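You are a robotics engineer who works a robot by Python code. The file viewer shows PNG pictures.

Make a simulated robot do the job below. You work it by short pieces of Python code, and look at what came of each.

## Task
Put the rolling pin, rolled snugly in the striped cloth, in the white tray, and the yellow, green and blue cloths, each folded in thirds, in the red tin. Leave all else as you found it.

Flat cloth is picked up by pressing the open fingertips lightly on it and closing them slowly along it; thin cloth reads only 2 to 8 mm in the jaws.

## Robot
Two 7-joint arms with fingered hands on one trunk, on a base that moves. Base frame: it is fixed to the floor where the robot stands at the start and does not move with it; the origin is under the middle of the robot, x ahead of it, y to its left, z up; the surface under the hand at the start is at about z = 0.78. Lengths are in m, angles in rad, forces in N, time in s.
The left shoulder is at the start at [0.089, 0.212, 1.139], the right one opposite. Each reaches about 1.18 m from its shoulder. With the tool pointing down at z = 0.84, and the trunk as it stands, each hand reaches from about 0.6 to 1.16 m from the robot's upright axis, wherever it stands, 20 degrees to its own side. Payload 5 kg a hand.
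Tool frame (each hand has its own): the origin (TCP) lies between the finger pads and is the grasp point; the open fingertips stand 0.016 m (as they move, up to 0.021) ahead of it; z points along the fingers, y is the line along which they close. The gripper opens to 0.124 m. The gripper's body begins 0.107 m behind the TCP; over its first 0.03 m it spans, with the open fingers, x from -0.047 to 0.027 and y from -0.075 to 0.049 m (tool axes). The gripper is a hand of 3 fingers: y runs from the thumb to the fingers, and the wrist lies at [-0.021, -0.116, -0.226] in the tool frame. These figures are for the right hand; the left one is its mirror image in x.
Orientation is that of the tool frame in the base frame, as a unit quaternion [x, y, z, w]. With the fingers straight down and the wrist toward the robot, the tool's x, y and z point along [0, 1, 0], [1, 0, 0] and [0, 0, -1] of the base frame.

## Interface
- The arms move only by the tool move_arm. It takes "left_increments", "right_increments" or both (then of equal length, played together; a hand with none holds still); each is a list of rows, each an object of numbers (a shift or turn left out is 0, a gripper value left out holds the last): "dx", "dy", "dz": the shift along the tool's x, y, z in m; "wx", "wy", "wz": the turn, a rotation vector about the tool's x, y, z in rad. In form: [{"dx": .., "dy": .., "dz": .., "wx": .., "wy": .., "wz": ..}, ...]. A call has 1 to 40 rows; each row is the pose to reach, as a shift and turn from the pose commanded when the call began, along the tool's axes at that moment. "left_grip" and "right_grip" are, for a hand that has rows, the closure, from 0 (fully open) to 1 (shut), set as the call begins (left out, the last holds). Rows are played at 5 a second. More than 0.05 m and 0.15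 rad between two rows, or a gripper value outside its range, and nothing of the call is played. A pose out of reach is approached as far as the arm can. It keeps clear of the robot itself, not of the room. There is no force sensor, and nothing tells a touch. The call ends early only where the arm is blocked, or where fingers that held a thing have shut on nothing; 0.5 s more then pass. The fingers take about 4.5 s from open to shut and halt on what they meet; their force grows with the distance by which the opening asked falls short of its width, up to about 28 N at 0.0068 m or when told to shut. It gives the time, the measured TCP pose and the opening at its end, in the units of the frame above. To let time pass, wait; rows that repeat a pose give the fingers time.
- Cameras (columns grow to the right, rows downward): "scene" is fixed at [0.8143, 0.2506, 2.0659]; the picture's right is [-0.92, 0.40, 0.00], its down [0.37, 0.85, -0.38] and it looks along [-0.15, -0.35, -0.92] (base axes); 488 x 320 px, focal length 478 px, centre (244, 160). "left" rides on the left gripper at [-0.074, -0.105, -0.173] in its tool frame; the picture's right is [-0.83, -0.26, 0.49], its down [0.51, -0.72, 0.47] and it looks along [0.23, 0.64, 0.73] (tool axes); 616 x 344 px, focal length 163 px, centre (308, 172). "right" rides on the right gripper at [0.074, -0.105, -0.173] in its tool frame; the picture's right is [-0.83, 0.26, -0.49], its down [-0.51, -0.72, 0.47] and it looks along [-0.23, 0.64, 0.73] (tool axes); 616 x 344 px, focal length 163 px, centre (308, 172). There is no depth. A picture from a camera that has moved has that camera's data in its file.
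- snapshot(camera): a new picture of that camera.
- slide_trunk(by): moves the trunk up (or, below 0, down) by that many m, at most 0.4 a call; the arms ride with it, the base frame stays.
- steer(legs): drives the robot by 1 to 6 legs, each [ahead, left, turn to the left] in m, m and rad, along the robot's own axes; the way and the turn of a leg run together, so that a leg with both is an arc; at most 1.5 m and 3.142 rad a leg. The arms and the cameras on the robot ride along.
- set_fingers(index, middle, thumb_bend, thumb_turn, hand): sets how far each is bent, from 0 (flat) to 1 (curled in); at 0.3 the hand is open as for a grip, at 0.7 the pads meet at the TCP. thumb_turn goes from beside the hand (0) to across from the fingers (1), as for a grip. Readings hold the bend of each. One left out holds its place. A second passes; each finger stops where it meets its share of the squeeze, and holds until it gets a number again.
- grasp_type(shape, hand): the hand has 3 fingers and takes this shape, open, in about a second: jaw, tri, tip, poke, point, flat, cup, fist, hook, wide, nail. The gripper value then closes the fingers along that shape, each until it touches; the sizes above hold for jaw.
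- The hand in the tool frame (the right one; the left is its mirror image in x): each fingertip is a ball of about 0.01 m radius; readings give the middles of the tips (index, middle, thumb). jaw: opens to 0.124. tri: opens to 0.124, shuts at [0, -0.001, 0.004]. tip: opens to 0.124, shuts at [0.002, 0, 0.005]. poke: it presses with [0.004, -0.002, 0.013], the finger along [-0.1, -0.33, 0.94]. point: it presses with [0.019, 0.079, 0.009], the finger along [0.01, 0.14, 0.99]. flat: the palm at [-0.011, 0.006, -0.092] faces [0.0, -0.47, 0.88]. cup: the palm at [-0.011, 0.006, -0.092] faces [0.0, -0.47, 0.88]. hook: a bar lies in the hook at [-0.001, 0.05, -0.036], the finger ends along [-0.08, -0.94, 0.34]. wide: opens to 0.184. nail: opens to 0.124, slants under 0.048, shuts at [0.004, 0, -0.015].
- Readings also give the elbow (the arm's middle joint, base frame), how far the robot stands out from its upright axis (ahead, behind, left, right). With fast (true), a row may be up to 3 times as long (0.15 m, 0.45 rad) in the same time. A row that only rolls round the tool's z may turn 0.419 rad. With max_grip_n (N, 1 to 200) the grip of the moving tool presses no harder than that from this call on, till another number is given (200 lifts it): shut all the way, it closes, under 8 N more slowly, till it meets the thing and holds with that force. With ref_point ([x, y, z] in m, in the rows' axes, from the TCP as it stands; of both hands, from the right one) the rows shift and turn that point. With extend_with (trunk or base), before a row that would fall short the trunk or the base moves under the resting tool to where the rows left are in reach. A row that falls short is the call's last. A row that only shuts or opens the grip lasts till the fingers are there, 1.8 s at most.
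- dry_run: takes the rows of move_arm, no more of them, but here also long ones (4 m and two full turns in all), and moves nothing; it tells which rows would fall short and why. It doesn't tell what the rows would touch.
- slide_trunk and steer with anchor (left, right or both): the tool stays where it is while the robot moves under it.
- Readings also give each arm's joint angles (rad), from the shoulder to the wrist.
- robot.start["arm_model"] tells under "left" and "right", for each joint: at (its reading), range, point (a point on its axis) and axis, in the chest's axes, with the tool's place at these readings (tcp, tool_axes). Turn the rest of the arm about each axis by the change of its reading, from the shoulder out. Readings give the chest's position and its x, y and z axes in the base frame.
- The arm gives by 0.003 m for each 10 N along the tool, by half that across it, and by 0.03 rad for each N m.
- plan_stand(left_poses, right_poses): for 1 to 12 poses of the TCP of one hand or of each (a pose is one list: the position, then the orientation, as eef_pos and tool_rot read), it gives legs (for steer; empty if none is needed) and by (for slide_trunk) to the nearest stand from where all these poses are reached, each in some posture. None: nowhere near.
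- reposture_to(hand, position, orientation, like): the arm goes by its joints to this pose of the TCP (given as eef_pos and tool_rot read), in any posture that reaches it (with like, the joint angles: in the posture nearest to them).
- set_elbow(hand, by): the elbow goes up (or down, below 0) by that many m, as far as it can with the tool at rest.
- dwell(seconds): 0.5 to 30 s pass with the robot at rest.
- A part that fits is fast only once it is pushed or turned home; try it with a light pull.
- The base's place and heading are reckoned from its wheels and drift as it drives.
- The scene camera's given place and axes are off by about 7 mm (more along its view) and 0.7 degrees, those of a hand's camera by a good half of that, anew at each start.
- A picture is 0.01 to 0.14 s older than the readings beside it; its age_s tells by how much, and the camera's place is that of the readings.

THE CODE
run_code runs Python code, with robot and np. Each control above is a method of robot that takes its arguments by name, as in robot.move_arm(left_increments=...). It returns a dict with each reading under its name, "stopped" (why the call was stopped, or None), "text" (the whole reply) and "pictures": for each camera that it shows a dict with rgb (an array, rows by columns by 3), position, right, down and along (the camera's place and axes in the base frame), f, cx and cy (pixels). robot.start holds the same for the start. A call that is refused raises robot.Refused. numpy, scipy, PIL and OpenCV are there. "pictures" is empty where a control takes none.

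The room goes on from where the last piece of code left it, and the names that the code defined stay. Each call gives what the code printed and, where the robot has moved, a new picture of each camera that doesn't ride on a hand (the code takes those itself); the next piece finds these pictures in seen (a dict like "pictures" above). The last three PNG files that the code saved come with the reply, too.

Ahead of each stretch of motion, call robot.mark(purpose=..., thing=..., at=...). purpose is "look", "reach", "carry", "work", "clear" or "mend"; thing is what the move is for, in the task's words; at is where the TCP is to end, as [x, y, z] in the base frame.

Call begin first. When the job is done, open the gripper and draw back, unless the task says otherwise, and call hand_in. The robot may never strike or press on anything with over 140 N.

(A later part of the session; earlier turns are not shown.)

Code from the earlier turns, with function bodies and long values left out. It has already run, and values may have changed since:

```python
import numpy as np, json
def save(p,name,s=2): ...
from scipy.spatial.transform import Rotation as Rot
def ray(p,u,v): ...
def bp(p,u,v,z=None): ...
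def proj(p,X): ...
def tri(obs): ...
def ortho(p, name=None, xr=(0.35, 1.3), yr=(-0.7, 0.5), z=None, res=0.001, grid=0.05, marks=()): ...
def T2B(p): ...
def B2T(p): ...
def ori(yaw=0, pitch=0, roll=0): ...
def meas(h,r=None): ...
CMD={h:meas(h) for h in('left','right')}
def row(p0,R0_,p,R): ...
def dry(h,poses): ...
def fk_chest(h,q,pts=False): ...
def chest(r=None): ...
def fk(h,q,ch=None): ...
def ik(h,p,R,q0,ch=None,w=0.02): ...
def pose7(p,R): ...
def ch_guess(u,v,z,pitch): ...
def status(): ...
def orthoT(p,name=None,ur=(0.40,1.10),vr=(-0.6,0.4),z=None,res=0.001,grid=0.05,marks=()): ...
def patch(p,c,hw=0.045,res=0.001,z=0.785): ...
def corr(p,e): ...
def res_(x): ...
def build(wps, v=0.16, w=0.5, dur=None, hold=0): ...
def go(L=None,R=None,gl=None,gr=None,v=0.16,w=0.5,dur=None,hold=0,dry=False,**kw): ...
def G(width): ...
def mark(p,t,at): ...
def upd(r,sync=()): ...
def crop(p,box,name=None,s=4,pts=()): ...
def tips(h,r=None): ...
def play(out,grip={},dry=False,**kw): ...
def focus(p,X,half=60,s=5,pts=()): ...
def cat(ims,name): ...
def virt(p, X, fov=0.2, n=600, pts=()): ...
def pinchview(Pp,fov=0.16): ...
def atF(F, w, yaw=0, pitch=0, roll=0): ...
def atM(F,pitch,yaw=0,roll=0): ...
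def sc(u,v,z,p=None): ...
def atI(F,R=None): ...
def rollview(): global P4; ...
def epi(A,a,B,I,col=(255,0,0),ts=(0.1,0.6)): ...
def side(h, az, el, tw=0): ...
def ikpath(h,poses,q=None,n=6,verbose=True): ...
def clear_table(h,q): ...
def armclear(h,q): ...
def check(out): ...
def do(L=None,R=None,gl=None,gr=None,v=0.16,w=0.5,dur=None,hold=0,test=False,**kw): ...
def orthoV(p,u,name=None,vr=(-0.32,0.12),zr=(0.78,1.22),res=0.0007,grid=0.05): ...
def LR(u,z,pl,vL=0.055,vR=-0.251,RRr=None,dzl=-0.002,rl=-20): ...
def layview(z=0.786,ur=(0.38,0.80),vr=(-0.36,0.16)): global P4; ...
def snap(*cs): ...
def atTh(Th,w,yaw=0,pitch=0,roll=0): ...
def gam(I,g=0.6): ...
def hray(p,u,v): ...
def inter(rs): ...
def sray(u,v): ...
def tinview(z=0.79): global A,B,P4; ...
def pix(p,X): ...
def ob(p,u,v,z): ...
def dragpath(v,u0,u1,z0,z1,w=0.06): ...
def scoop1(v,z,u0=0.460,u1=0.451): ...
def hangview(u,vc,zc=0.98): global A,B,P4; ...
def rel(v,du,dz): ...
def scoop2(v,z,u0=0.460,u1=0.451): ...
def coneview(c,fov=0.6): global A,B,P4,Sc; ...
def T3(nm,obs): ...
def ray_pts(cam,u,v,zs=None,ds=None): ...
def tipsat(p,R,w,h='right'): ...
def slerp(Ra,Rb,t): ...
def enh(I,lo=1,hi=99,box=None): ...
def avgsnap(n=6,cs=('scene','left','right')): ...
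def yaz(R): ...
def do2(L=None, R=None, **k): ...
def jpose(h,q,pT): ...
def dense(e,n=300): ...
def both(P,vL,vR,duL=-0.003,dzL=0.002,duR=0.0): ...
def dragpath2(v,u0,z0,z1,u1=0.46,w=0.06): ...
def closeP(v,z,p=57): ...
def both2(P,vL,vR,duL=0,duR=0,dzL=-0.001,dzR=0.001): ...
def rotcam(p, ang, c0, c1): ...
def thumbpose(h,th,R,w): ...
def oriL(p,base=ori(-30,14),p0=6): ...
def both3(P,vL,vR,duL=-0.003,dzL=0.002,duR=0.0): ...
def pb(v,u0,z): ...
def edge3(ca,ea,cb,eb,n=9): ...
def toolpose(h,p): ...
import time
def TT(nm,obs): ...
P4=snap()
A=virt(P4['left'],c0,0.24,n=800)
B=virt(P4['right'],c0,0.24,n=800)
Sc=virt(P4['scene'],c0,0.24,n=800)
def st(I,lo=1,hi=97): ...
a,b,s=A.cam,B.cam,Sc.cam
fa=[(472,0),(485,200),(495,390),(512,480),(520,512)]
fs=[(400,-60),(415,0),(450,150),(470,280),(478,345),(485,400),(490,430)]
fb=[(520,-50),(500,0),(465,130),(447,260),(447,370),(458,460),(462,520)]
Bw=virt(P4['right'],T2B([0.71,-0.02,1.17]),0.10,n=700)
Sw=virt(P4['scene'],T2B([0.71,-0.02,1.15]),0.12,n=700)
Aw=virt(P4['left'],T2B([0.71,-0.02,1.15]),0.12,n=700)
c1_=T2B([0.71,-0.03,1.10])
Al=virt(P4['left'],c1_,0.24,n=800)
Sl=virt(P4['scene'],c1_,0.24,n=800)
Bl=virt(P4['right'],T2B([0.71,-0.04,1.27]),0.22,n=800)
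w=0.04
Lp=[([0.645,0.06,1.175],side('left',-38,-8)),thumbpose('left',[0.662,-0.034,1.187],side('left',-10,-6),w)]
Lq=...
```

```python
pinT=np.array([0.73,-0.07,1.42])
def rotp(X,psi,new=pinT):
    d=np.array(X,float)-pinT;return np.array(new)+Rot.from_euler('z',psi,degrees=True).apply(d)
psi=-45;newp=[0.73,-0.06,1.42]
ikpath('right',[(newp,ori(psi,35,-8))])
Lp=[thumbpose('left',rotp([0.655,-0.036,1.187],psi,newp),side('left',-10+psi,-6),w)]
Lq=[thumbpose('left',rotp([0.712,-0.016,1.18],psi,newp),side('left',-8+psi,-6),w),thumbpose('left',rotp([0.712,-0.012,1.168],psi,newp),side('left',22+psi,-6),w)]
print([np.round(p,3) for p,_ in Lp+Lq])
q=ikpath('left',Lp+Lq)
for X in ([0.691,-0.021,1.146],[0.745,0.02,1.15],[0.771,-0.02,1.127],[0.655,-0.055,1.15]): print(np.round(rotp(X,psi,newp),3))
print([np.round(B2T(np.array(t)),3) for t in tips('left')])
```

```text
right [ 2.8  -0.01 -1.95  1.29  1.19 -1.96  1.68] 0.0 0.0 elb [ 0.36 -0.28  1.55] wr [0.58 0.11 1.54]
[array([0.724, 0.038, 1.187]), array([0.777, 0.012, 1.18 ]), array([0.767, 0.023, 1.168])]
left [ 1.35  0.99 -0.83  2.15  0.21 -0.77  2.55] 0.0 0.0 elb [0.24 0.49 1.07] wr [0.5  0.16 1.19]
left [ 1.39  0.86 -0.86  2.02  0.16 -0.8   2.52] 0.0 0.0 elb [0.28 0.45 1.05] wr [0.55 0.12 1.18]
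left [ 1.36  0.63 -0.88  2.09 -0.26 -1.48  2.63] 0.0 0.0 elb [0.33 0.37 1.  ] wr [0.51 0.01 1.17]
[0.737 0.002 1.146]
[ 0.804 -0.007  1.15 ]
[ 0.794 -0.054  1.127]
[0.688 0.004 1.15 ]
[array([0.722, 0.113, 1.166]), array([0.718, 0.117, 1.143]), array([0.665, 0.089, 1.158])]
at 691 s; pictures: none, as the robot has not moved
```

```python
for psi,newp in[(-35,[0.73,-0.07,1.42]),(-35,[0.74,-0.09,1.38]),(-35,[0.78,-0.08,1.38]),(-30,[0.76,-0.07,1.40])]:
    print(psi,newp)
    ikpath('right',[(newp,ori(psi,35,-8))])
    Lp=[thumbpose('left',rotp([0.655,-0.036,1.187],psi,newp),side('left',-10+psi,-6),w)]
    Lq=[thumbpose('left',rotp([0.712,-0.016,1.18],psi,newp),side('left',-8+psi,-6),w),thumbpose('left',rotp([0.712,-0.012,1.168],psi,newp),side('left',18+psi,-6),w)]
    q=ikpath('left',Lp+Lq)
```

```text
-35 [0.73, -0.07, 1.42]
right [ 2.69  0.13 -1.76  1.45  0.97 -1.96  1.58] 0.0 0.0 elb [ 0.39 -0.34  1.52] wr [0.55 0.07 1.54]
left [ 1.33  0.9  -0.84  2.24  0.04 -1.08  2.62] 0.0 0.0 elb [0.26 0.47 1.04] wr [0.46 0.1  1.19]
left [ 1.38  0.8  -0.87  2.1   0.   -1.07  2.6 ] 0.0 0.0 elb [0.3  0.43 1.03] wr [0.52 0.08 1.18]
left [ 1.38  0.58 -0.93  2.09 -0.34 -1.63  2.64] 0.0 0.0 elb [0.34 0.35 0.99] wr [ 0.5  -0.03  1.17]
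-35 [0.74, -0.09, 1.38]
right [ 2.64  0.18 -1.76  1.51  0.93 -1.96  1.62] 0.0 0.0 elb [ 0.4  -0.36  1.49] wr [0.56 0.05 1.5 ]
left [ 1.27  0.84 -0.85  2.2  -0.06 -1.06  2.62] 0.0 0.0 elb [0.26 0.45 1.01] wr [0.47 0.08 1.15]
left [ 1.32  0.74 -0.87  2.05 -0.09 -1.04  2.61] 0.0 0.0 elb [0.3  0.41 1.  ] wr [0.53 0.06 1.14]
left [ 1.3   0.52 -0.92  2.04 -0.43 -1.58  2.64] 0.0 0.0 elb [0.33 0.32 0.96] wr [ 0.51 -0.05  1.13]
-35 [0.78, -0.08, 1.38]
right [ 2.53  0.14 -1.67  1.38  0.78 -1.96  1.51] 0.0 0.0 elb [ 0.42 -0.35  1.45] wr [0.6  0.06 1.5 ]
left [ 1.29  0.82 -0.84  2.1  -0.03 -0.98  2.6 ] 0.0 0.0 elb [0.27 0.44 1.02] wr [0.51 0.09 1.15]
left [ 1.35  0.71 -0.87  1.95 -0.06 -0.96  2.59] 0.0 0.0 elb [0.31 0.4  1.01] wr [0.57 0.07 1.14]
left [ 1.33  0.51 -0.9   1.94 -0.41 -1.5   2.65] 0.0 0.0 elb [0.34 0.32 0.97] wr [ 0.55 -0.04  1.13]
-30 [0.76, -0.07, 1.4]
right [ 2.52  0.17 -1.59  1.45  0.74 -1.96  1.45] 0.0 0.0 elb [ 0.42 -0.36  1.45] wr [0.57 0.05 1.52]
left [ 1.31  0.83 -0.85  2.19 -0.06 -1.15  2.63] 0.0 0.0 elb [0.27 0.44 1.02] wr [0.48 0.08 1.17]
left [ 1.36  0.73 -0.87  2.04 -0.09 -1.12  2.62] 0.0 0.0 elb [0.31 0.41 1.02] wr [0.54 0.06 1.16]
left [ 1.37  0.52 -0.93  2.   -0.42 -1.66  2.65] 0.0 0.0 elb [0.35 0.32 0.98] wr [ 0.53 -0.05  1.15]
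at 691 s; pictures: none, as the robot has not moved
```

```python
psi=-30;newp=[0.76,-0.075,1.40]
Rp=[([0.745,-0.072,1.41],ori(-15,32,-6)),(newp,ori(psi,29,-5))]
pe=thumbpose('left',rotp([0.640,-0.040,1.187],psi,newp),side('left',-10+psi,-6),w)
Lp=[([0.675,0.075,1.162],side('left',-52,-9)),pe]
print(np.round(pe[0],3));ikpath('right',Rp);ikpath('left',Lp)
mark('reach','blue cloth',rotp([0.70,0.0,1.168],psi,newp))
do(L=Lp,R=Rp,dur=[1.0,1.0])
status()
time.sleep(2)
cc=rotp([0.70,-0.015,1.18],psi,newp);print(cc)
coneview(cc,0.24)
cat([st(A),st(B)],'c1.png');gam(Sc,1.0).save('c2.png')
```

```text
[0.714 0.022 1.167]
right [ 2.36  0.29 -1.3   1.62  0.63 -1.87  1.23] 0.0 0.0 elb [ 0.44 -0.42  1.39] wr [ 0.53 -0.01  1.54]
right [ 2.47  0.2  -1.48  1.44  0.76 -1.96  1.41] 0.0 0.0 elb [ 0.43 -0.37  1.43] wr [0.58 0.03 1.54]
left [ 1.26  1.12 -0.81  2.27  0.16 -0.82  2.62] 0.0 0.0 elb [0.18 0.53 1.09] wr [0.44 0.18 1.18]
left [ 1.3   0.84 -0.85  2.23 -0.06 -1.18  2.64] 0.0 0.0 elb [0.27 0.45 1.02] wr [0.47 0.08 1.17]
10 rows: every row is in reach
  left clearance 0.230 ik err 0.000 q_end [ 1.31  0.84 -0.86  2.23 -0.06 -1.18  2.65]
  right clearance 0.527 ik err 0.000 q_end [ 2.47  0.2  -1.48  1.44  0.76 -1.96  1.41]
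left T [0.7158 0.0223 1.165 ] err(T) [ 2.1  0.4 -2.4] rot err [ 0.001  0.006 -0.002] w 0.0394 q [1.318, 0.85, -0.869, 2.225, -0.058, -1.173, 2.651] elbow [0.27  0.45  1.027]
right T [ 0.7598 -0.0745  1.3993] err(T) [-0.2  0.5 -0.7] rot err [ 0.003 -0.003 -0.004] w 0.0 q [2.438, 0.192, -1.429, 1.442, 0.714, -1.981, 1.382] elbow [ 0.437 -0.373  1.42 ]
t 694.0
[ 0.76151924 -0.0123686   1.16      ]
cams [0.524 0.048 1.254] [0.653 0.086 1.496]
at 696 s; pictures: scene, c1.png, c2.png
```

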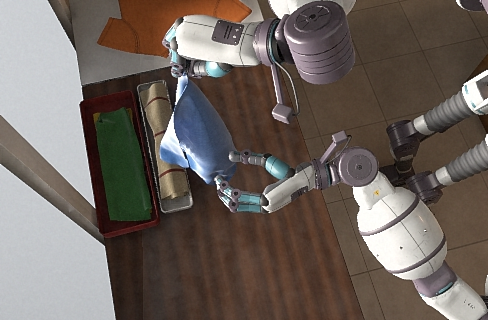

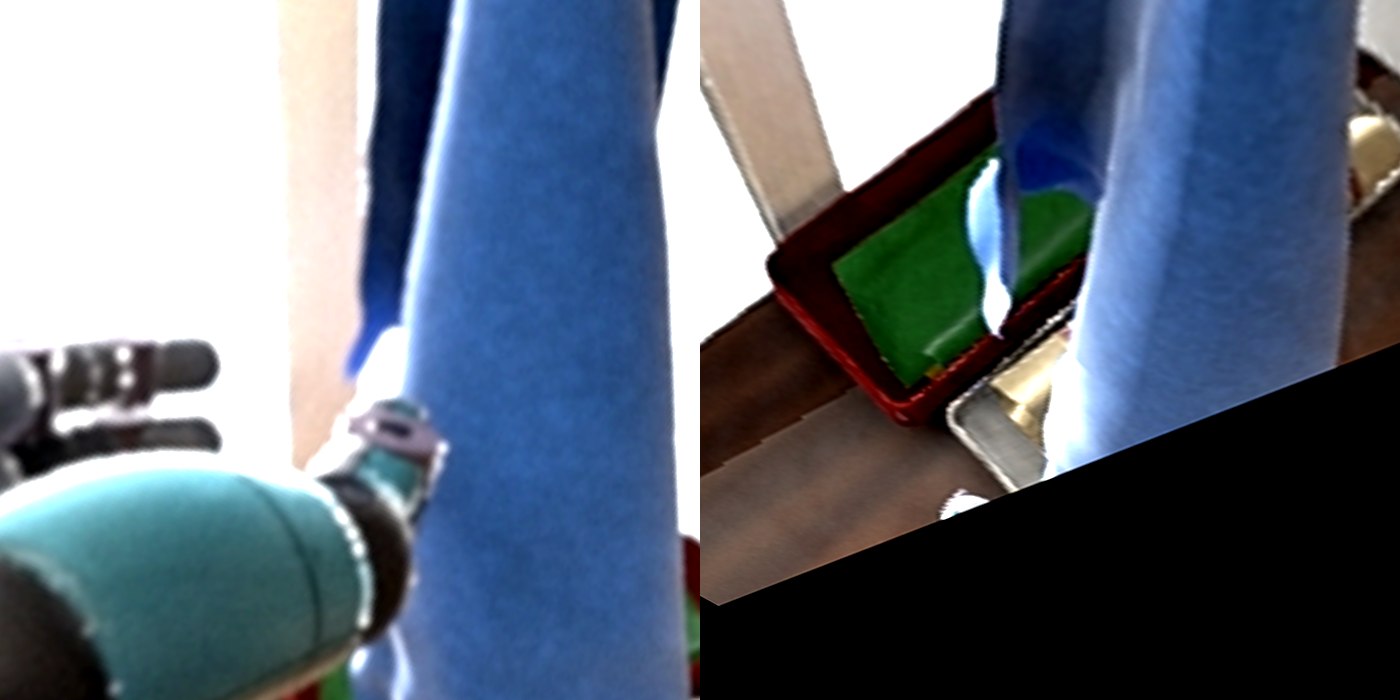

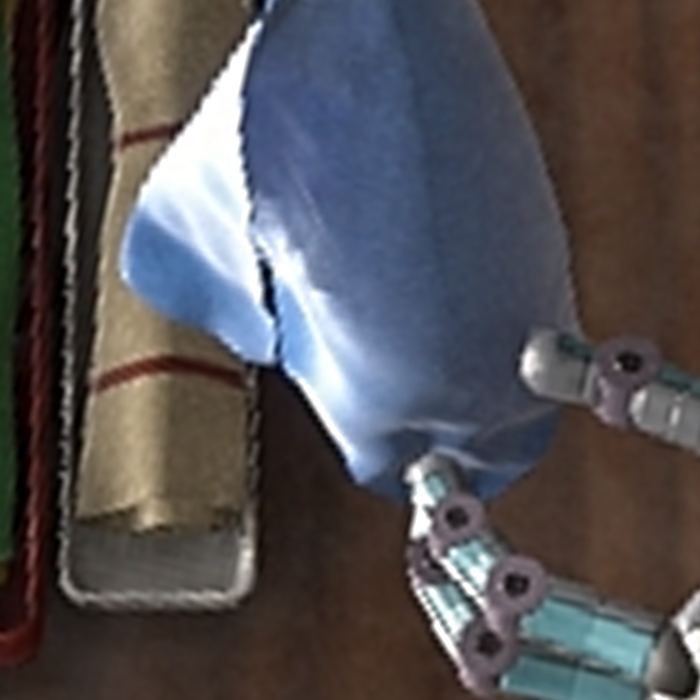

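```python
a,b,s=A.cam,B.cam,Sc.cam;pin=meas('right')[0]
Xc=TT('corner',[(a,350,378),(b,300,335),(s,272,365)])
TT('corner ab',[(a,350,378),(b,300,335)]);TT('corner as',[(a,350,378),(s,272,365)]);TT('corner bs',[(b,300,335),(s,272,365)])
fa=[(378,0),(365,200),(360,310),(350,378)];fs=[(258,20),(242,120),(248,230),(262,295),(272,330),(272,365)]
print('free a-s');edge3(a,fa,s,fs,7)
print('lower s-b');edge3(s,[(262,363),(205,335),(130,282),(122,255)],b,[(300,335),(285,305),(282,270),(268,230),(272,185),(295,155)],5)
print('lower s-a');edge3(s,[(262,363),(205,335),(130,282),(122,255)],a,[(350,378),(365,350),(385,330),(405,325)],5)
for z in (1.15,1.17):
    for nm,c,x in(('a',a,[(405,330),(410,260)]),('b',b,[(385,280),(370,380)])):
        pass
TT('body sil',[(a,403,340),(b,375,330)])
print([np.round(B2T(np.array(t)),3) for t in tips('left')])
```

```text
corner [ 0.787 -0.015  1.137] [0.004  0.0055 0.0021]
   dist to pinch 0.270
corner ab [ 0.785 -0.014  1.139] [0.0046 0.0046]
   dist to pinch 0.269
corner as [ 0.789 -0.018  1.137] [0.0013 0.0013]
   dist to pinch 0.270
corner bs [ 0.787 -0.013  1.138] [0.0037 0.0037]
   dist to pinch 0.270
free a-s
[ 0.794 -0.03   1.272] 0.0001 159
[ 0.794 -0.029  1.252] 0.0 195
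[ 0.794 -0.028  1.231] 0.0 231
[ 0.793 -0.026  1.209] 0.0 270
[ 0.791 -0.025  1.186] 0.0001 308
[ 0.789 -0.023  1.163] 0.0001 347
[ 0.789 -0.019  1.138] 0.0 391
lower s-b
[ 0.792 -0.009  1.158] 0.0 79
[ 0.806 -0.018  1.154] 0.0 156
[ 0.819 -0.025  1.16 ] 0.0 248
[ 0.833 -0.038  1.154] 0.0 321
[ 0.841 -0.056  1.146] 0.0 397
lower s-a
[ 0.792 -0.019  1.136] 0.001 0
[ 0.807 -0.027  1.135] 0.0 65
[ 0.821 -0.035  1.137] 0.0 172
[ 0.834 -0.045  1.138] 0.0 269
[ 0.842 -0.059  1.138] 0.0002 399
body sil [ 0.76  -0.027  1.162] [0.0038 0.0038]
   dist to pinch 0.242
[array([0.74 , 0.042, 1.174]), array([0.736, 0.043, 1.15 ]), array([ 0.698, -0.004,  1.165])]
at 696 s; pictures: none, as the robot has not moved
```

```python
w=0.034
Lp=[thumbpose('left',[0.756,-0.014,1.164],side('left',-52,-5),w),thumbpose('left',[0.783,-0.035,1.162],side('left',-54,-4),w),thumbpose('left',[0.799,-0.044,1.161],side('left',-48,-4),w)]
ikpath('left',Lp)
do(L=Lp,dur=[0.9,0.6,0.5],gl=G(w))
status()
cc=B2T(meas('left')[0])
coneview(cc,0.18)
cat([st(A),st(B)],'c1.png');gam(Sc,1.0).save('c2.png')
```

```text
left [ 1.38  0.85 -0.89  2.03  0.08 -0.81  2.59] 0.0 0.0 elb [0.28 0.45 1.04] wr [0.54 0.11 1.16]
left [ 1.41  0.79 -0.91  1.94  0.07 -0.74  2.58] 0.0 0.0 elb [0.3  0.43 1.04] wr [0.58 0.1  1.16]
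left [ 1.4   0.72 -0.9   1.93 -0.02 -0.87  2.6 ] 0.0 0.0 elb [0.32 0.4  1.02] wr [0.58 0.07 1.16]
10 rows: every row is in reach
  left clearance 0.203 ik err 0.000 q_end [ 1.4   0.72 -0.9   1.93 -0.02 -0.87  2.6 ]
left T [ 0.8186 -0.0226  1.1593] err(T) [ 1.9  0.  -2. ] rot err [ 0.001  0.003 -0.007] w 0.0342 q [1.396, 0.714, -0.895, 1.922, -0.009, -0.873, 2.595] elbow [0.319 0.4   1.022]
right T [ 0.7598 -0.0746  1.3996] err(T) [-0.2  0.4 -0.4] rot err [ 0.004 -0.    -0.003] w 0.0 q [2.438, 0.194, -1.428, 1.443, 0.714, -1.981, 1.381] elbow [ 0.436 -0.373  1.42 ]
t 700.1
cams [0.63  0.032 1.243] [0.653 0.086 1.496]
at 700 s; pictures: scene, c1.png, c2.png
```

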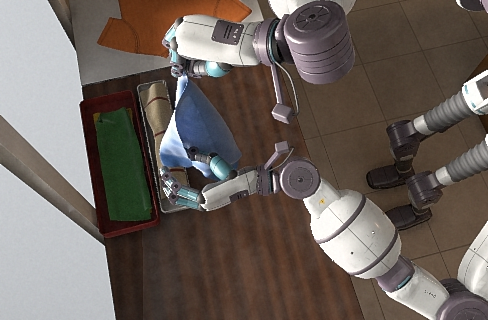

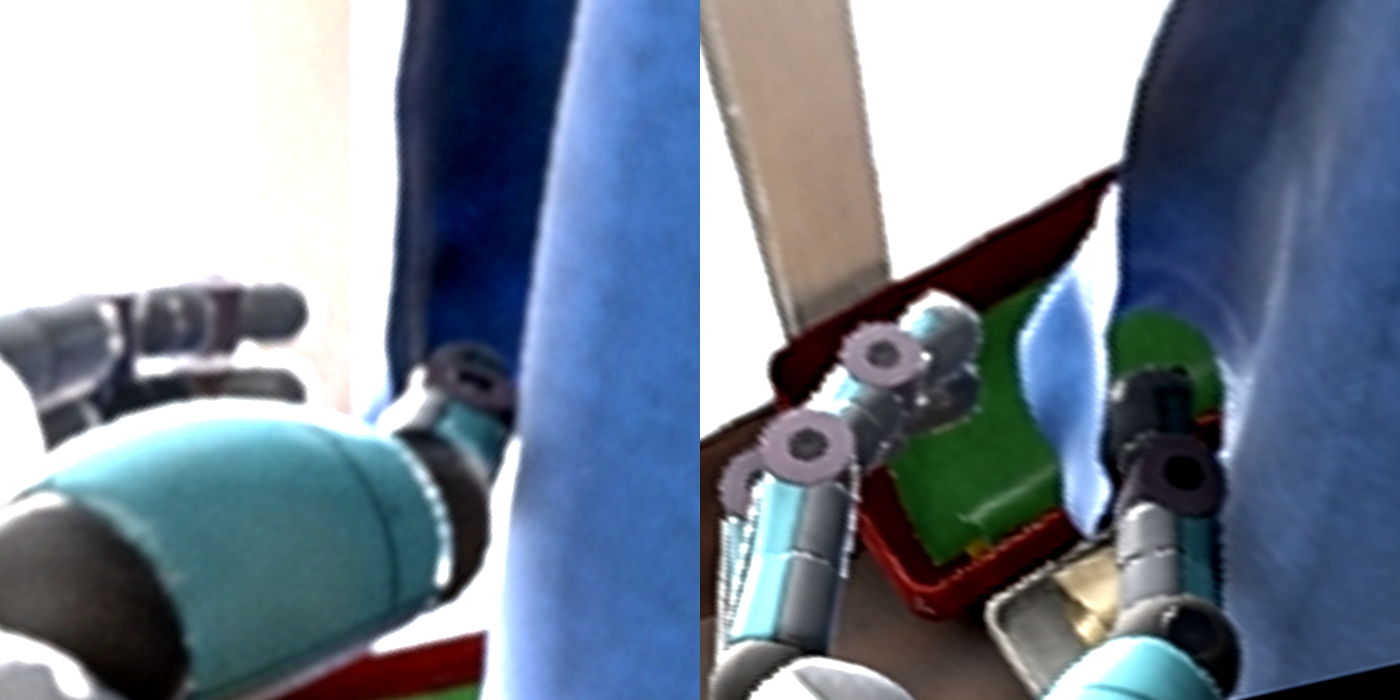

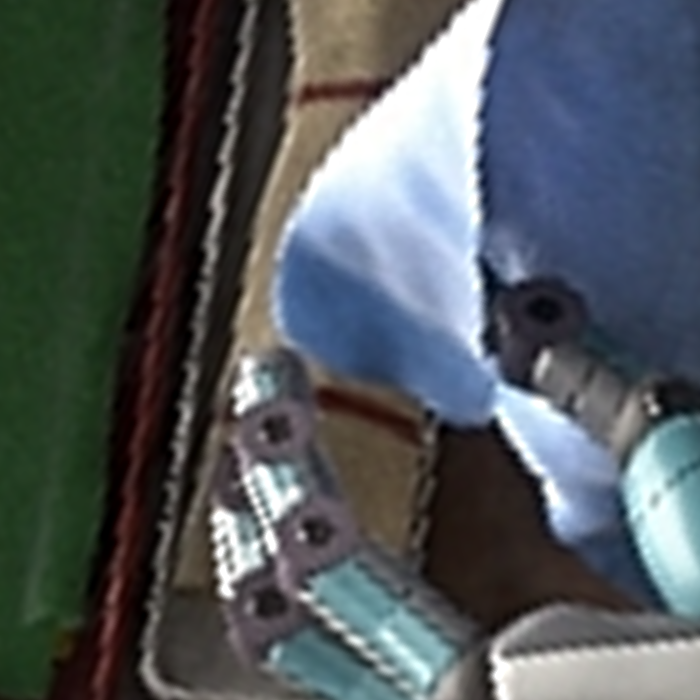

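```python
Lp=[thumbpose('left',[0.800,-0.043,1.161],side('left',-40,-4),0.020),thumbpose('left',[0.801,-0.042,1.161],side('left',-35,-4),0.003),thumbpose('left',[0.801,-0.042,1.161],side('left',-35,-4),0.0)]
do(L=Lp,dur=[0.6,0.6,0.4],gl=1,max_grip_n=25)
status()
cc=B2T(meas('left')[0])
coneview(cc,0.18)
cat([st(A),st(B)],'c1.png');gam(Sc,1.0).save('c2.png')
print(np.linalg.norm(meas('left')[0]-meas('right')[0]))
```

```text
8 rows: every row is in reach
  left clearance 0.170 ik err 0.000 q_end [ 1.37  0.6  -0.9   1.98 -0.21 -1.2   2.64]
left T [ 0.8062 -0.0306  1.1589] err(T) [ 2.5  0.5 -2.4] rot err [ 0.008  0.004 -0.006] w 0.0 q [1.363, 0.6, -0.887, 1.972, -0.199, -1.185, 2.63] elbow [0.335 0.355 0.993]
right T [ 0.76   -0.075   1.3994] err(T) [-0.  -0.  -0.6] rot err [ 0.004 -0.    -0.003] w 0.0 q [2.436, 0.194, -1.428, 1.443, 0.714, -1.981, 1.382] elbow [ 0.436 -0.373  1.42 ]
t 702.5
cams [ 0.61  -0.019  1.242] [0.653 0.085 1.496]
0.24889278816389993
at 703 s; pictures: scene, c1.png, c2.png
```

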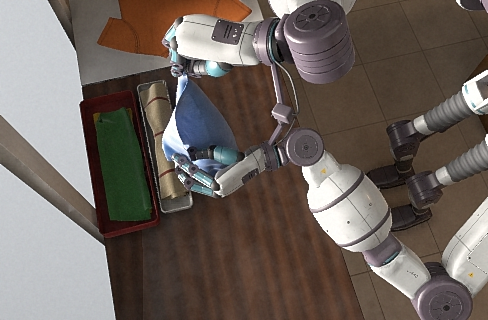

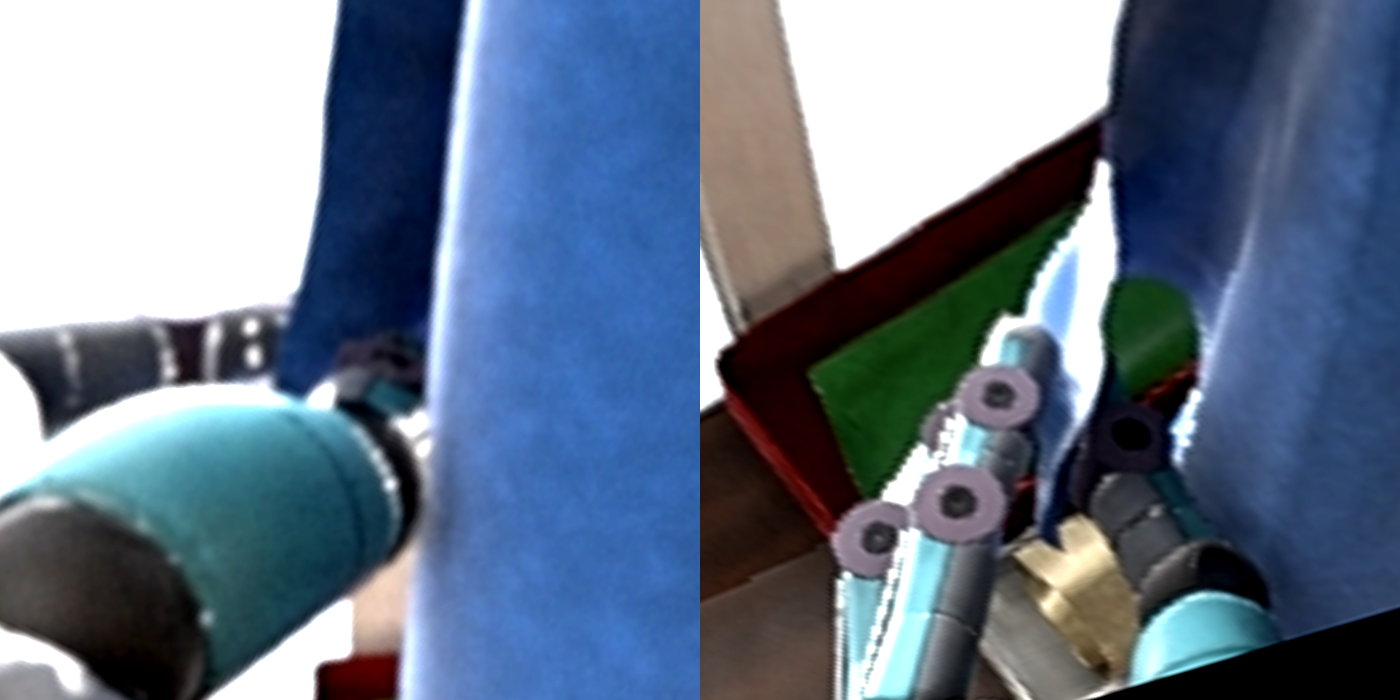

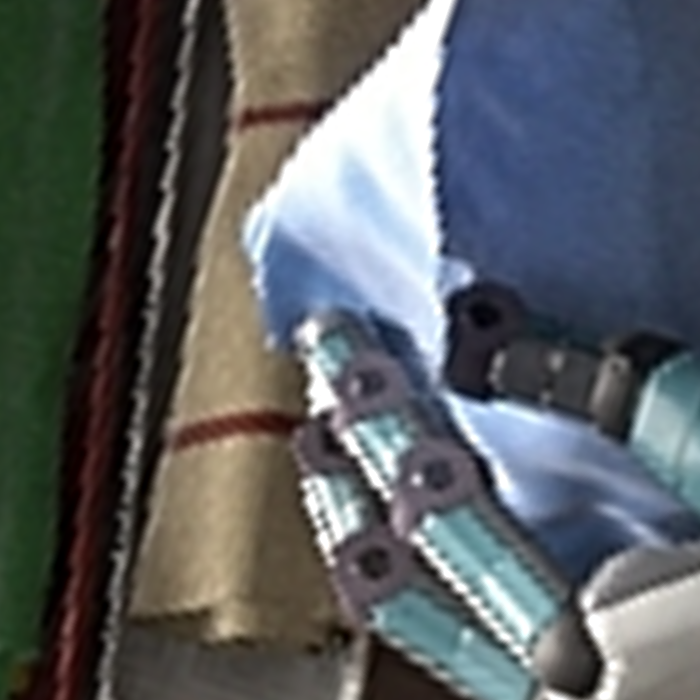

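```python
La=CMD['left'][1];Ra=CMD['right'][1];Rb=ori(0,6)
Lp=[([0.76,0.03,1.17],slerp(La,Rb,0.35)),([0.68,0.04,1.17],slerp(La,Rb,0.75)),([0.597,0.02,1.162],Rb)]
Rp=[([0.73,-0.13,1.35],slerp(Ra,Rb,0.4)),([0.665,-0.198,1.25],slerp(Ra,Rb,0.8)),([0.60,-0.235,1.16],Rb)]
for (p,R),(q_,R2) in zip(Lp,Rp):
    cl=T2B(p)+R@np.array([-0.074,-0.105,-0.173]);cr=T2B(q_)+R2@np.array([0.074,-0.105,-0.173])
    print(round(np.linalg.norm(np.array(p)-q_),3),round(np.linalg.norm(cl-cr),3))
ikpath('right',Rp);ikpath('left',Lp)
mark('work','blue cloth',[0.60,0.02,1.16])
do(L=Lp,R=Rp,dur=[1.2,1.2,1.2])
status()
time.sleep(1.5)
hangview(0.60,-0.108,1.0)
```

```text
0.243 0.175
0.252 0.125
0.255 0.107
right [ 2.36  0.41 -1.35  1.68  0.87 -1.86  1.31] 0.0 0.0 elb [ 0.42 -0.48  1.38] wr [ 0.55 -0.08  1.52]
right [ 2.21  0.69 -1.28  1.97  1.02 -1.71  1.24] 0.0 0.0 elb [ 0.38 -0.59  1.31] wr [ 0.51 -0.2   1.45]
right [ 2.08  0.88 -1.27  2.19  1.05 -1.59  1.23] 0.0 0.0 elb [ 0.33 -0.66  1.26] wr [ 0.46 -0.26  1.37]
left [ 1.59  0.89 -0.98  2.08  0.38 -1.14  2.07] 0.0 0.0 elb [0.3  0.46 1.11] wr [0.53 0.11 1.25]
left [ 1.86  0.93 -1.09  2.12  0.86 -1.39  1.44] 0.0 0.0 elb [0.31 0.47 1.19] wr [0.5  0.1  1.34]
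left [ 2.    0.85 -1.17  2.2   1.02 -1.67  1.22] 0.0 0.0 elb [0.34 0.45 1.23] wr [0.46 0.04 1.37]
18 rows: every row is in reach
  left clearance 0.181 ik err 0.000 q_end [ 1.99  0.85 -1.16  2.2   1.02 -1.68  1.22]
  right clearance 0.423 ik err 0.000 q_end [ 2.09  0.88 -1.29  2.19  1.06 -1.59  1.23]
left T [0.5996 0.0207 1.1605] err(T) [ 2.6  0.7 -1.5] rot err [ 0.005 -0.001 -0.   ] w 0.0 q [2.016, 0.857, -1.197, 2.194, 1.031, -1.653, 1.225] elbow [0.342 0.447 1.239]
right T [ 0.5995 -0.2346  1.1595] err(T) [-0.5  0.4 -0.5] rot err [ 0.005 -0.001  0.001] w 0.0 q [2.159, 0.89, -1.368, 2.189, 1.08, -1.546, 1.258] elbow [ 0.32  -0.665  1.28 ]
t 707.5
at 709 s; pictures: scene, c1.png, c2.png, o1.png
```

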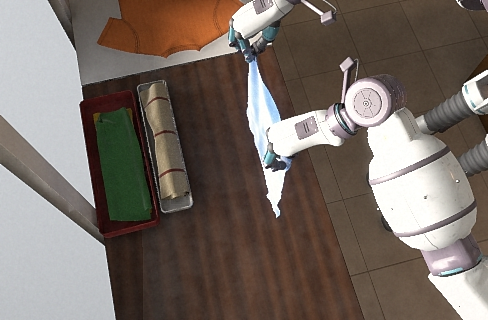

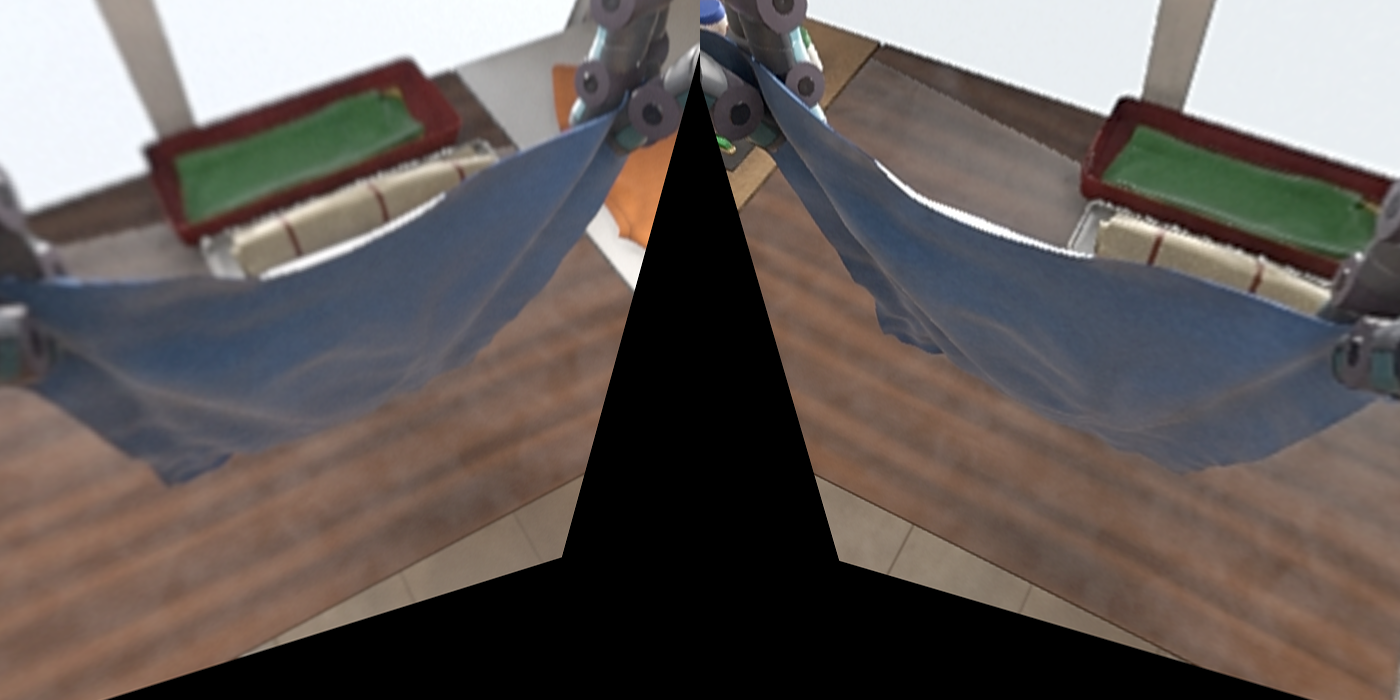

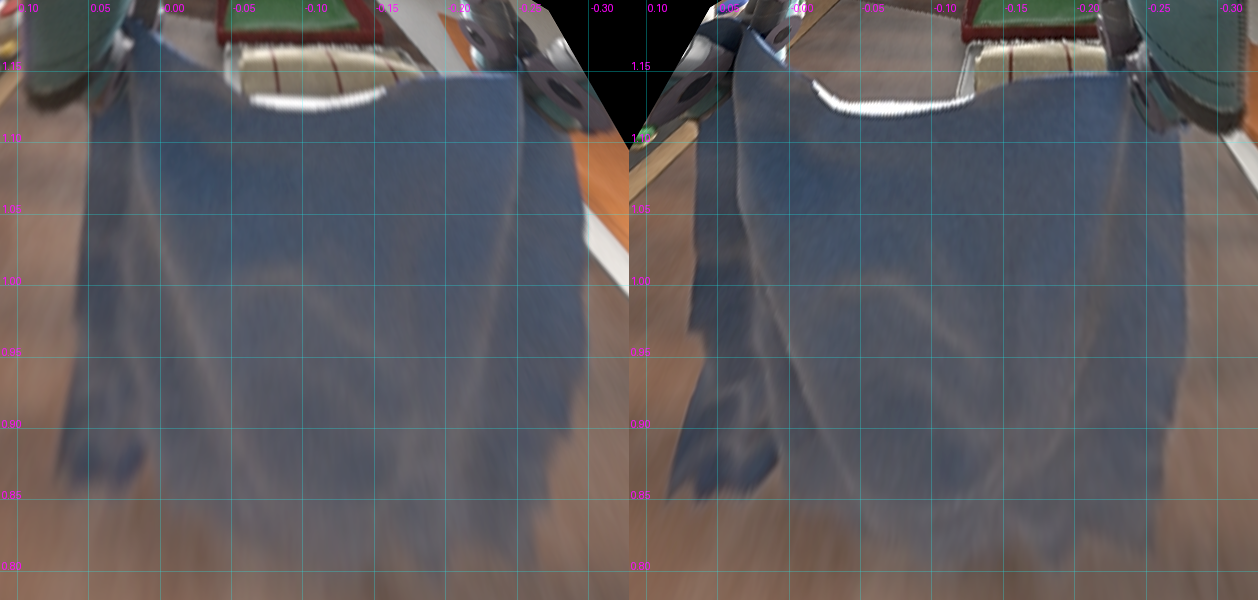

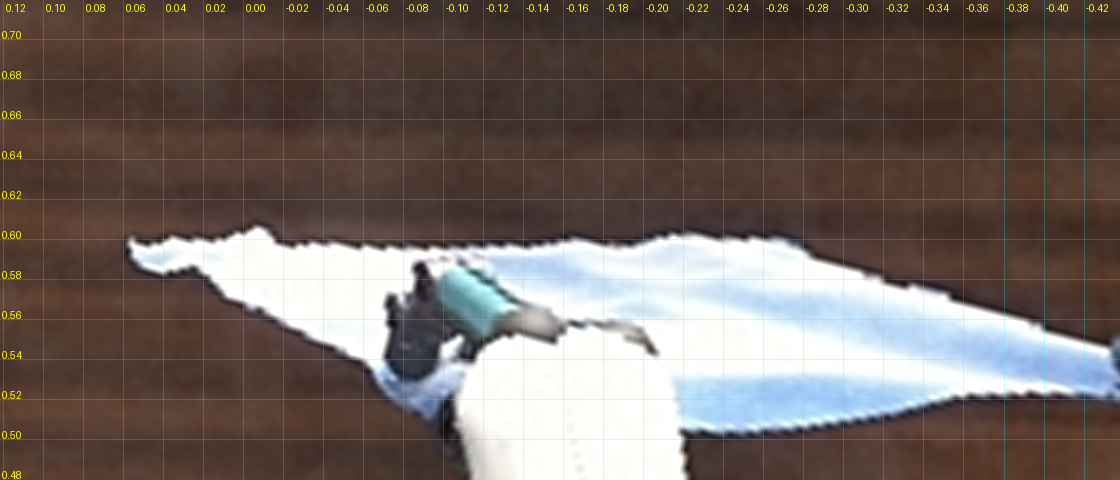

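```python
vL,vR=0.029,-0.243
mark('carry','blue cloth',[0.64,vL,0.975])
do(**both([(0.51,1.132,-8)],vL,vR,dzL=-0.002),dur=[1.2])
status()
time.sleep(1.0)
hangview(0.51,-0.108,0.98)
cat([virt(P4['right'],meas('left')[0],0.16),virt(P4['left'],meas('right')[0],0.16)],'c1.png')
gam(orthoT(P4['scene'],None,ur=(0.40,0.60),vr=(-0.48,0.12),z=0.82,res=0.0005,grid=0.02),1.3).save('o1.png')
```

```text
6 rows: every row is in reach
  left clearance 0.398 ik err 0.000 q_end [ 2.    0.9  -1.17  2.29  1.28 -1.75  1.3 ]
  right clearance 0.444 ik err 0.000 q_end [ 2.16  0.94 -1.35  2.28  1.33 -1.64  1.3 ]
left T [0.5092 0.0296 1.129 ] err(T) [ 2.2  0.6 -1. ] rot err [ 0.005 -0.002  0.004] w 0.0 q [2.0, 0.899, -1.168, 2.283, 1.286, -1.751, 1.292] elbow [0.328 0.462 1.234]
right T [ 0.5095 -0.2424  1.1317] err(T) [-0.5  0.6 -0.3] rot err [ 0.003  0.003 -0.002] w 0.0 q [2.159, 0.935, -1.344, 2.278, 1.333, -1.639, 1.299] elbow [ 0.304 -0.68   1.277]
t 711.1
at 713 s; pictures: scene, c2.png, c1.png, o1.png
```

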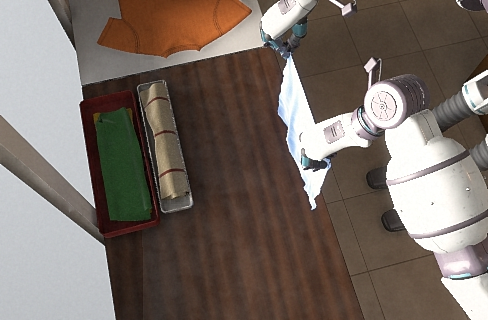

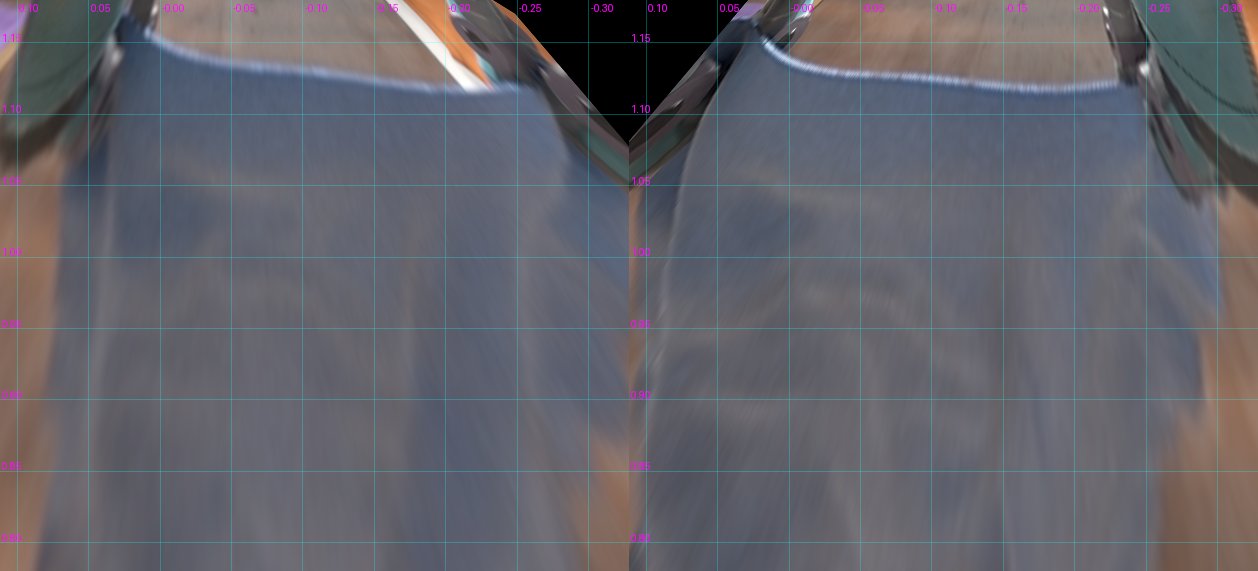

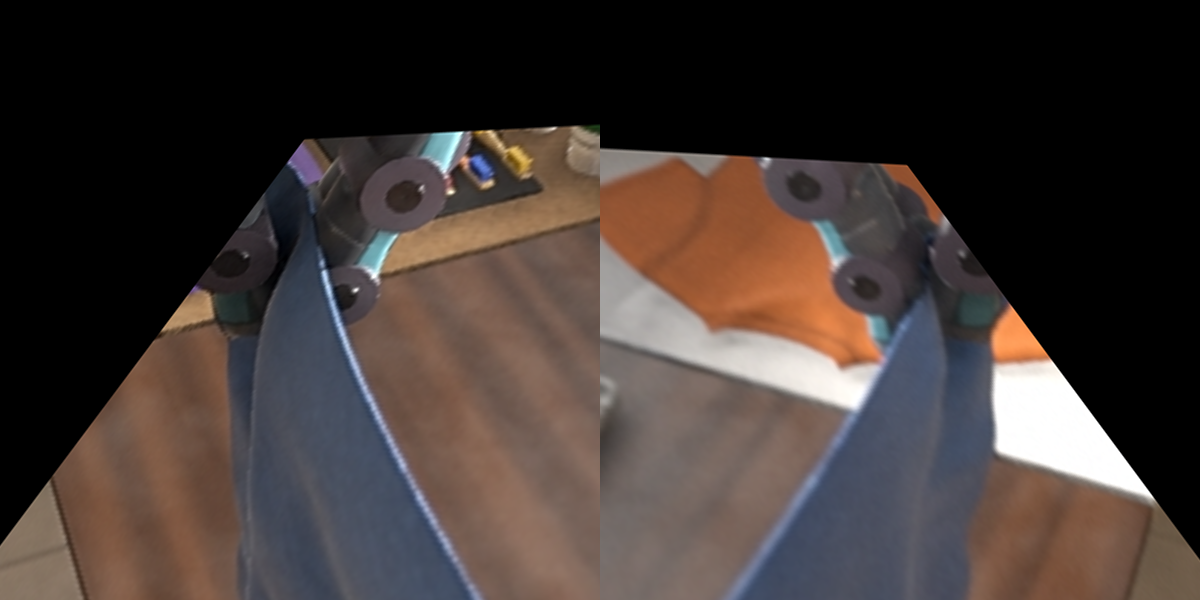

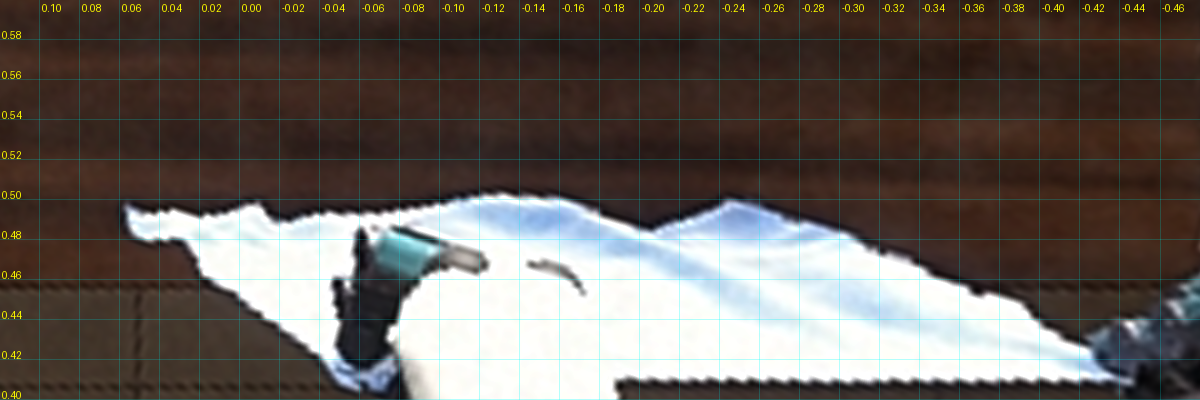

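```python
P=[(0.478,1.112,-14),(0.505,1.092,-10),(0.55,1.058,-4),(0.64,0.975,3)]
duL=[-0.003,-0.003,-0.005,-0.008];dzL=[-0.004,-0.005,-0.005,-0.003]
vL,vR=0.030,-0.244
Lp=[([u+a,vL,z+b],ori(0,p)) for (u,z,p),a,b in zip(P,duL,dzL)];Rp=[([u,vR,z],ori(0,p)) for (u,z,p) in P]
do(L=Lp,R=Rp,dur=[0.7,0.6,0.6,1.0])
status()
layview(0.786,ur=(0.40,0.72),vr=(-0.36,0.14))
```

```text
15 rows: every row is in reach
  left clearance 0.310 ik err 0.000 q_end [ 1.78  0.88 -1.35  2.13  0.77 -1.43  1.25]
  right clearance 0.329 ik err 0.000 q_end [ 1.93  0.89 -1.52  2.11  0.82 -1.34  1.29]
left T [0.6336 0.0296 0.9704] err(T) [ 1.6 -0.4 -1.6] rot err [ 0.012 -0.003  0.001] w 0.0 q [1.766, 0.878, -1.339, 2.122, 0.778, -1.435, 1.237] elbow [0.326 0.453 1.151]
right T [ 0.6394 -0.2425  0.9738] err(T) [-0.6  1.5 -1.2] rot err [ 0.007 -0.002  0.001] w 0.0 q [1.913, 0.885, -1.504, 2.105, 0.819, -1.353, 1.278] elbow [ 0.323 -0.664  1.193]
t 716.9
at 717 s; pictures: scene, o1.png, o2.png, o3.png
```

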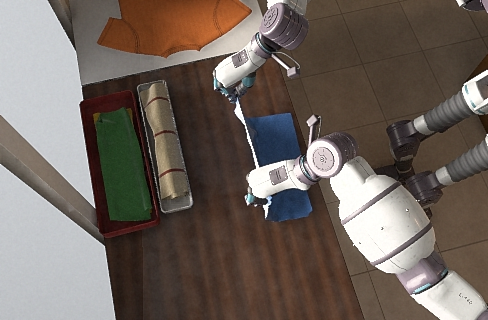

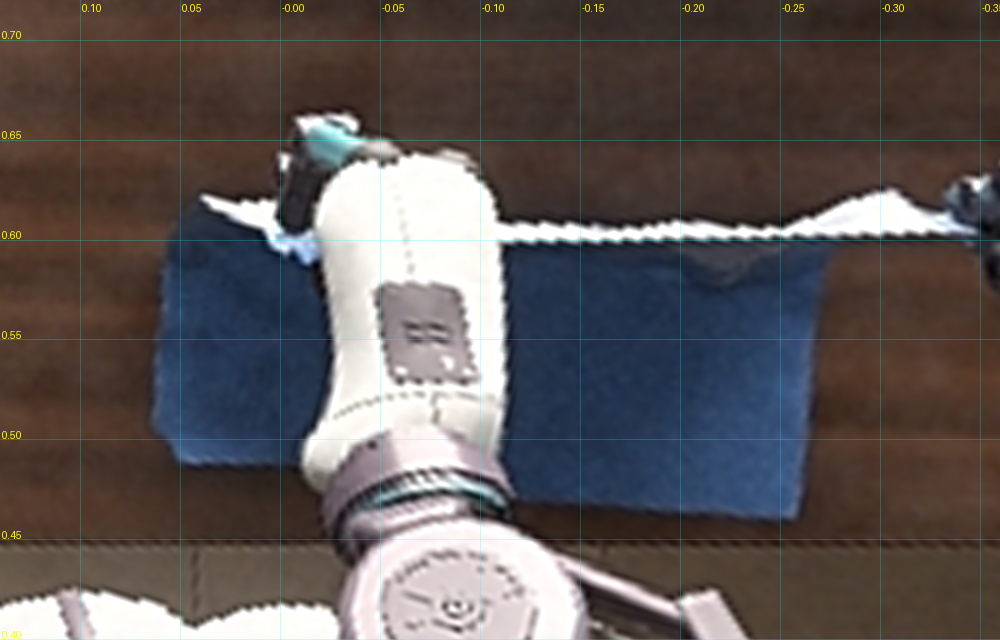

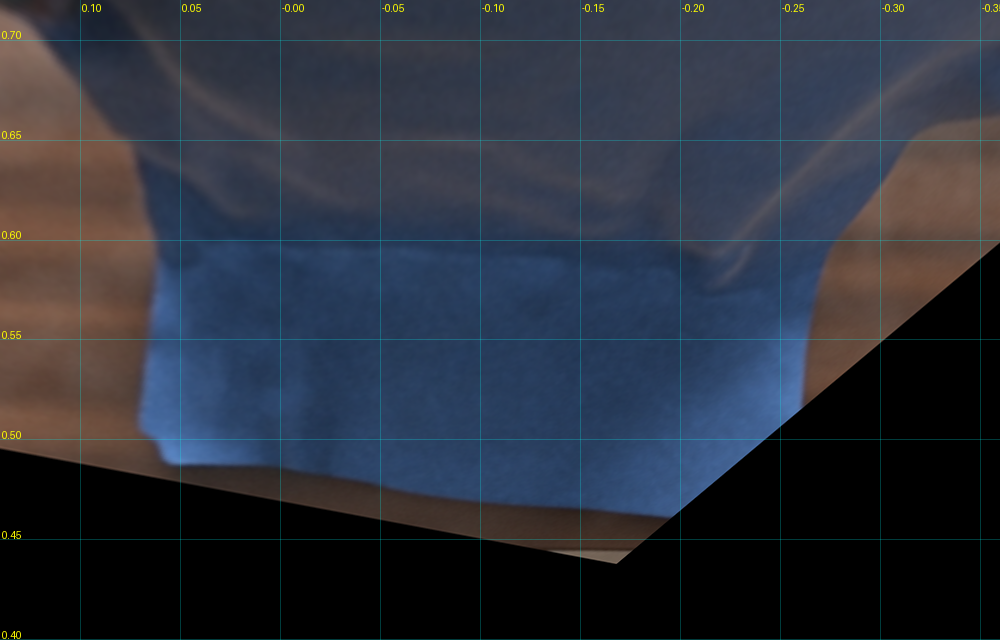

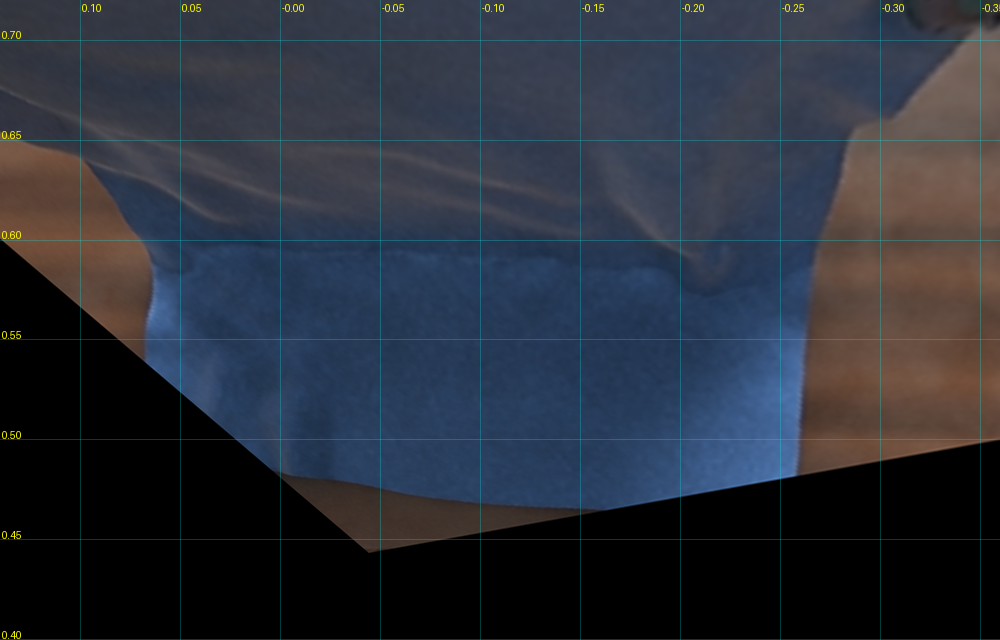

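```python
mark('work','blue cloth',[0.65,0.026,0.828])
aL,aR=0.485+0.219,0.461+0.219
rel=[(0.03,0.895,10),(0.015,0.875,13),(-0.019,0.857,22),(-0.059,0.828,35)]
dv=[-0.013,-0.013,-0.009,-0.004]
cL=[(-0.005,-0.006),(-0.003,-0.006),(0.001,-0.004),(0.004,0.0)]
Lp=[([aL+u+c[0],vL+d,z+c[1]],ori(-5,p)) for (u,z,p),d,c in zip(rel,dv,cL)]
Rp=[([aR+u,vR+d+0.001,z+0.001],ori(-5,p)) for (u,z,p),d in zip(rel,dv)]
for (p,_),(q_,_) in zip(Lp,Rp): print(np.round(p,3),np.round(q_,3),round(np.linalg.norm(np.array(p)-q_),3))
do(L=Lp[:2],R=Rp[:2],dur=[1.1,0.5])
status()
layview(0.786,ur=(0.42,0.78),vr=(-0.36,0.14))
```

```text
[0.729 0.017 0.889] [ 0.71  -0.256  0.896] 0.274
[0.716 0.017 0.869] [ 0.695 -0.256  0.876] 0.274
[0.686 0.021 0.853] [ 0.661 -0.252  0.858] 0.274
[0.649 0.026 0.828] [ 0.621 -0.247  0.829] 0.274
8 rows: every row is in reach
  left clearance 0.205 ik err 0.000 q_end [ 1.62  0.82 -1.41  1.93  0.43 -1.13  1.23]
  right clearance 0.213 ik err 0.000 q_end [ 1.75  0.85 -1.58  2.    0.42 -1.24  1.46]
left T [0.7168 0.0162 0.8672] err(T) [ 0.8 -0.8 -1.8] rot err [ 0.004 -0.004 -0.001] w 0.0 q [1.623, 0.813, -1.415, 1.927, 0.44, -1.122, 1.234] elbow [0.329 0.432 1.094]
right T [ 0.6935 -0.2542  0.8757] err(T) [-1.5  1.8 -0.3] rot err [-0.     0.001 -0.008] w 0.0 q [1.763, 0.846, -1.59, 1.998, 0.422, -1.237, 1.461] elbow [ 0.325 -0.649  1.137]
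t 719.2
at 719 s; pictures: scene, o1.png, o2.png, o3.png
```

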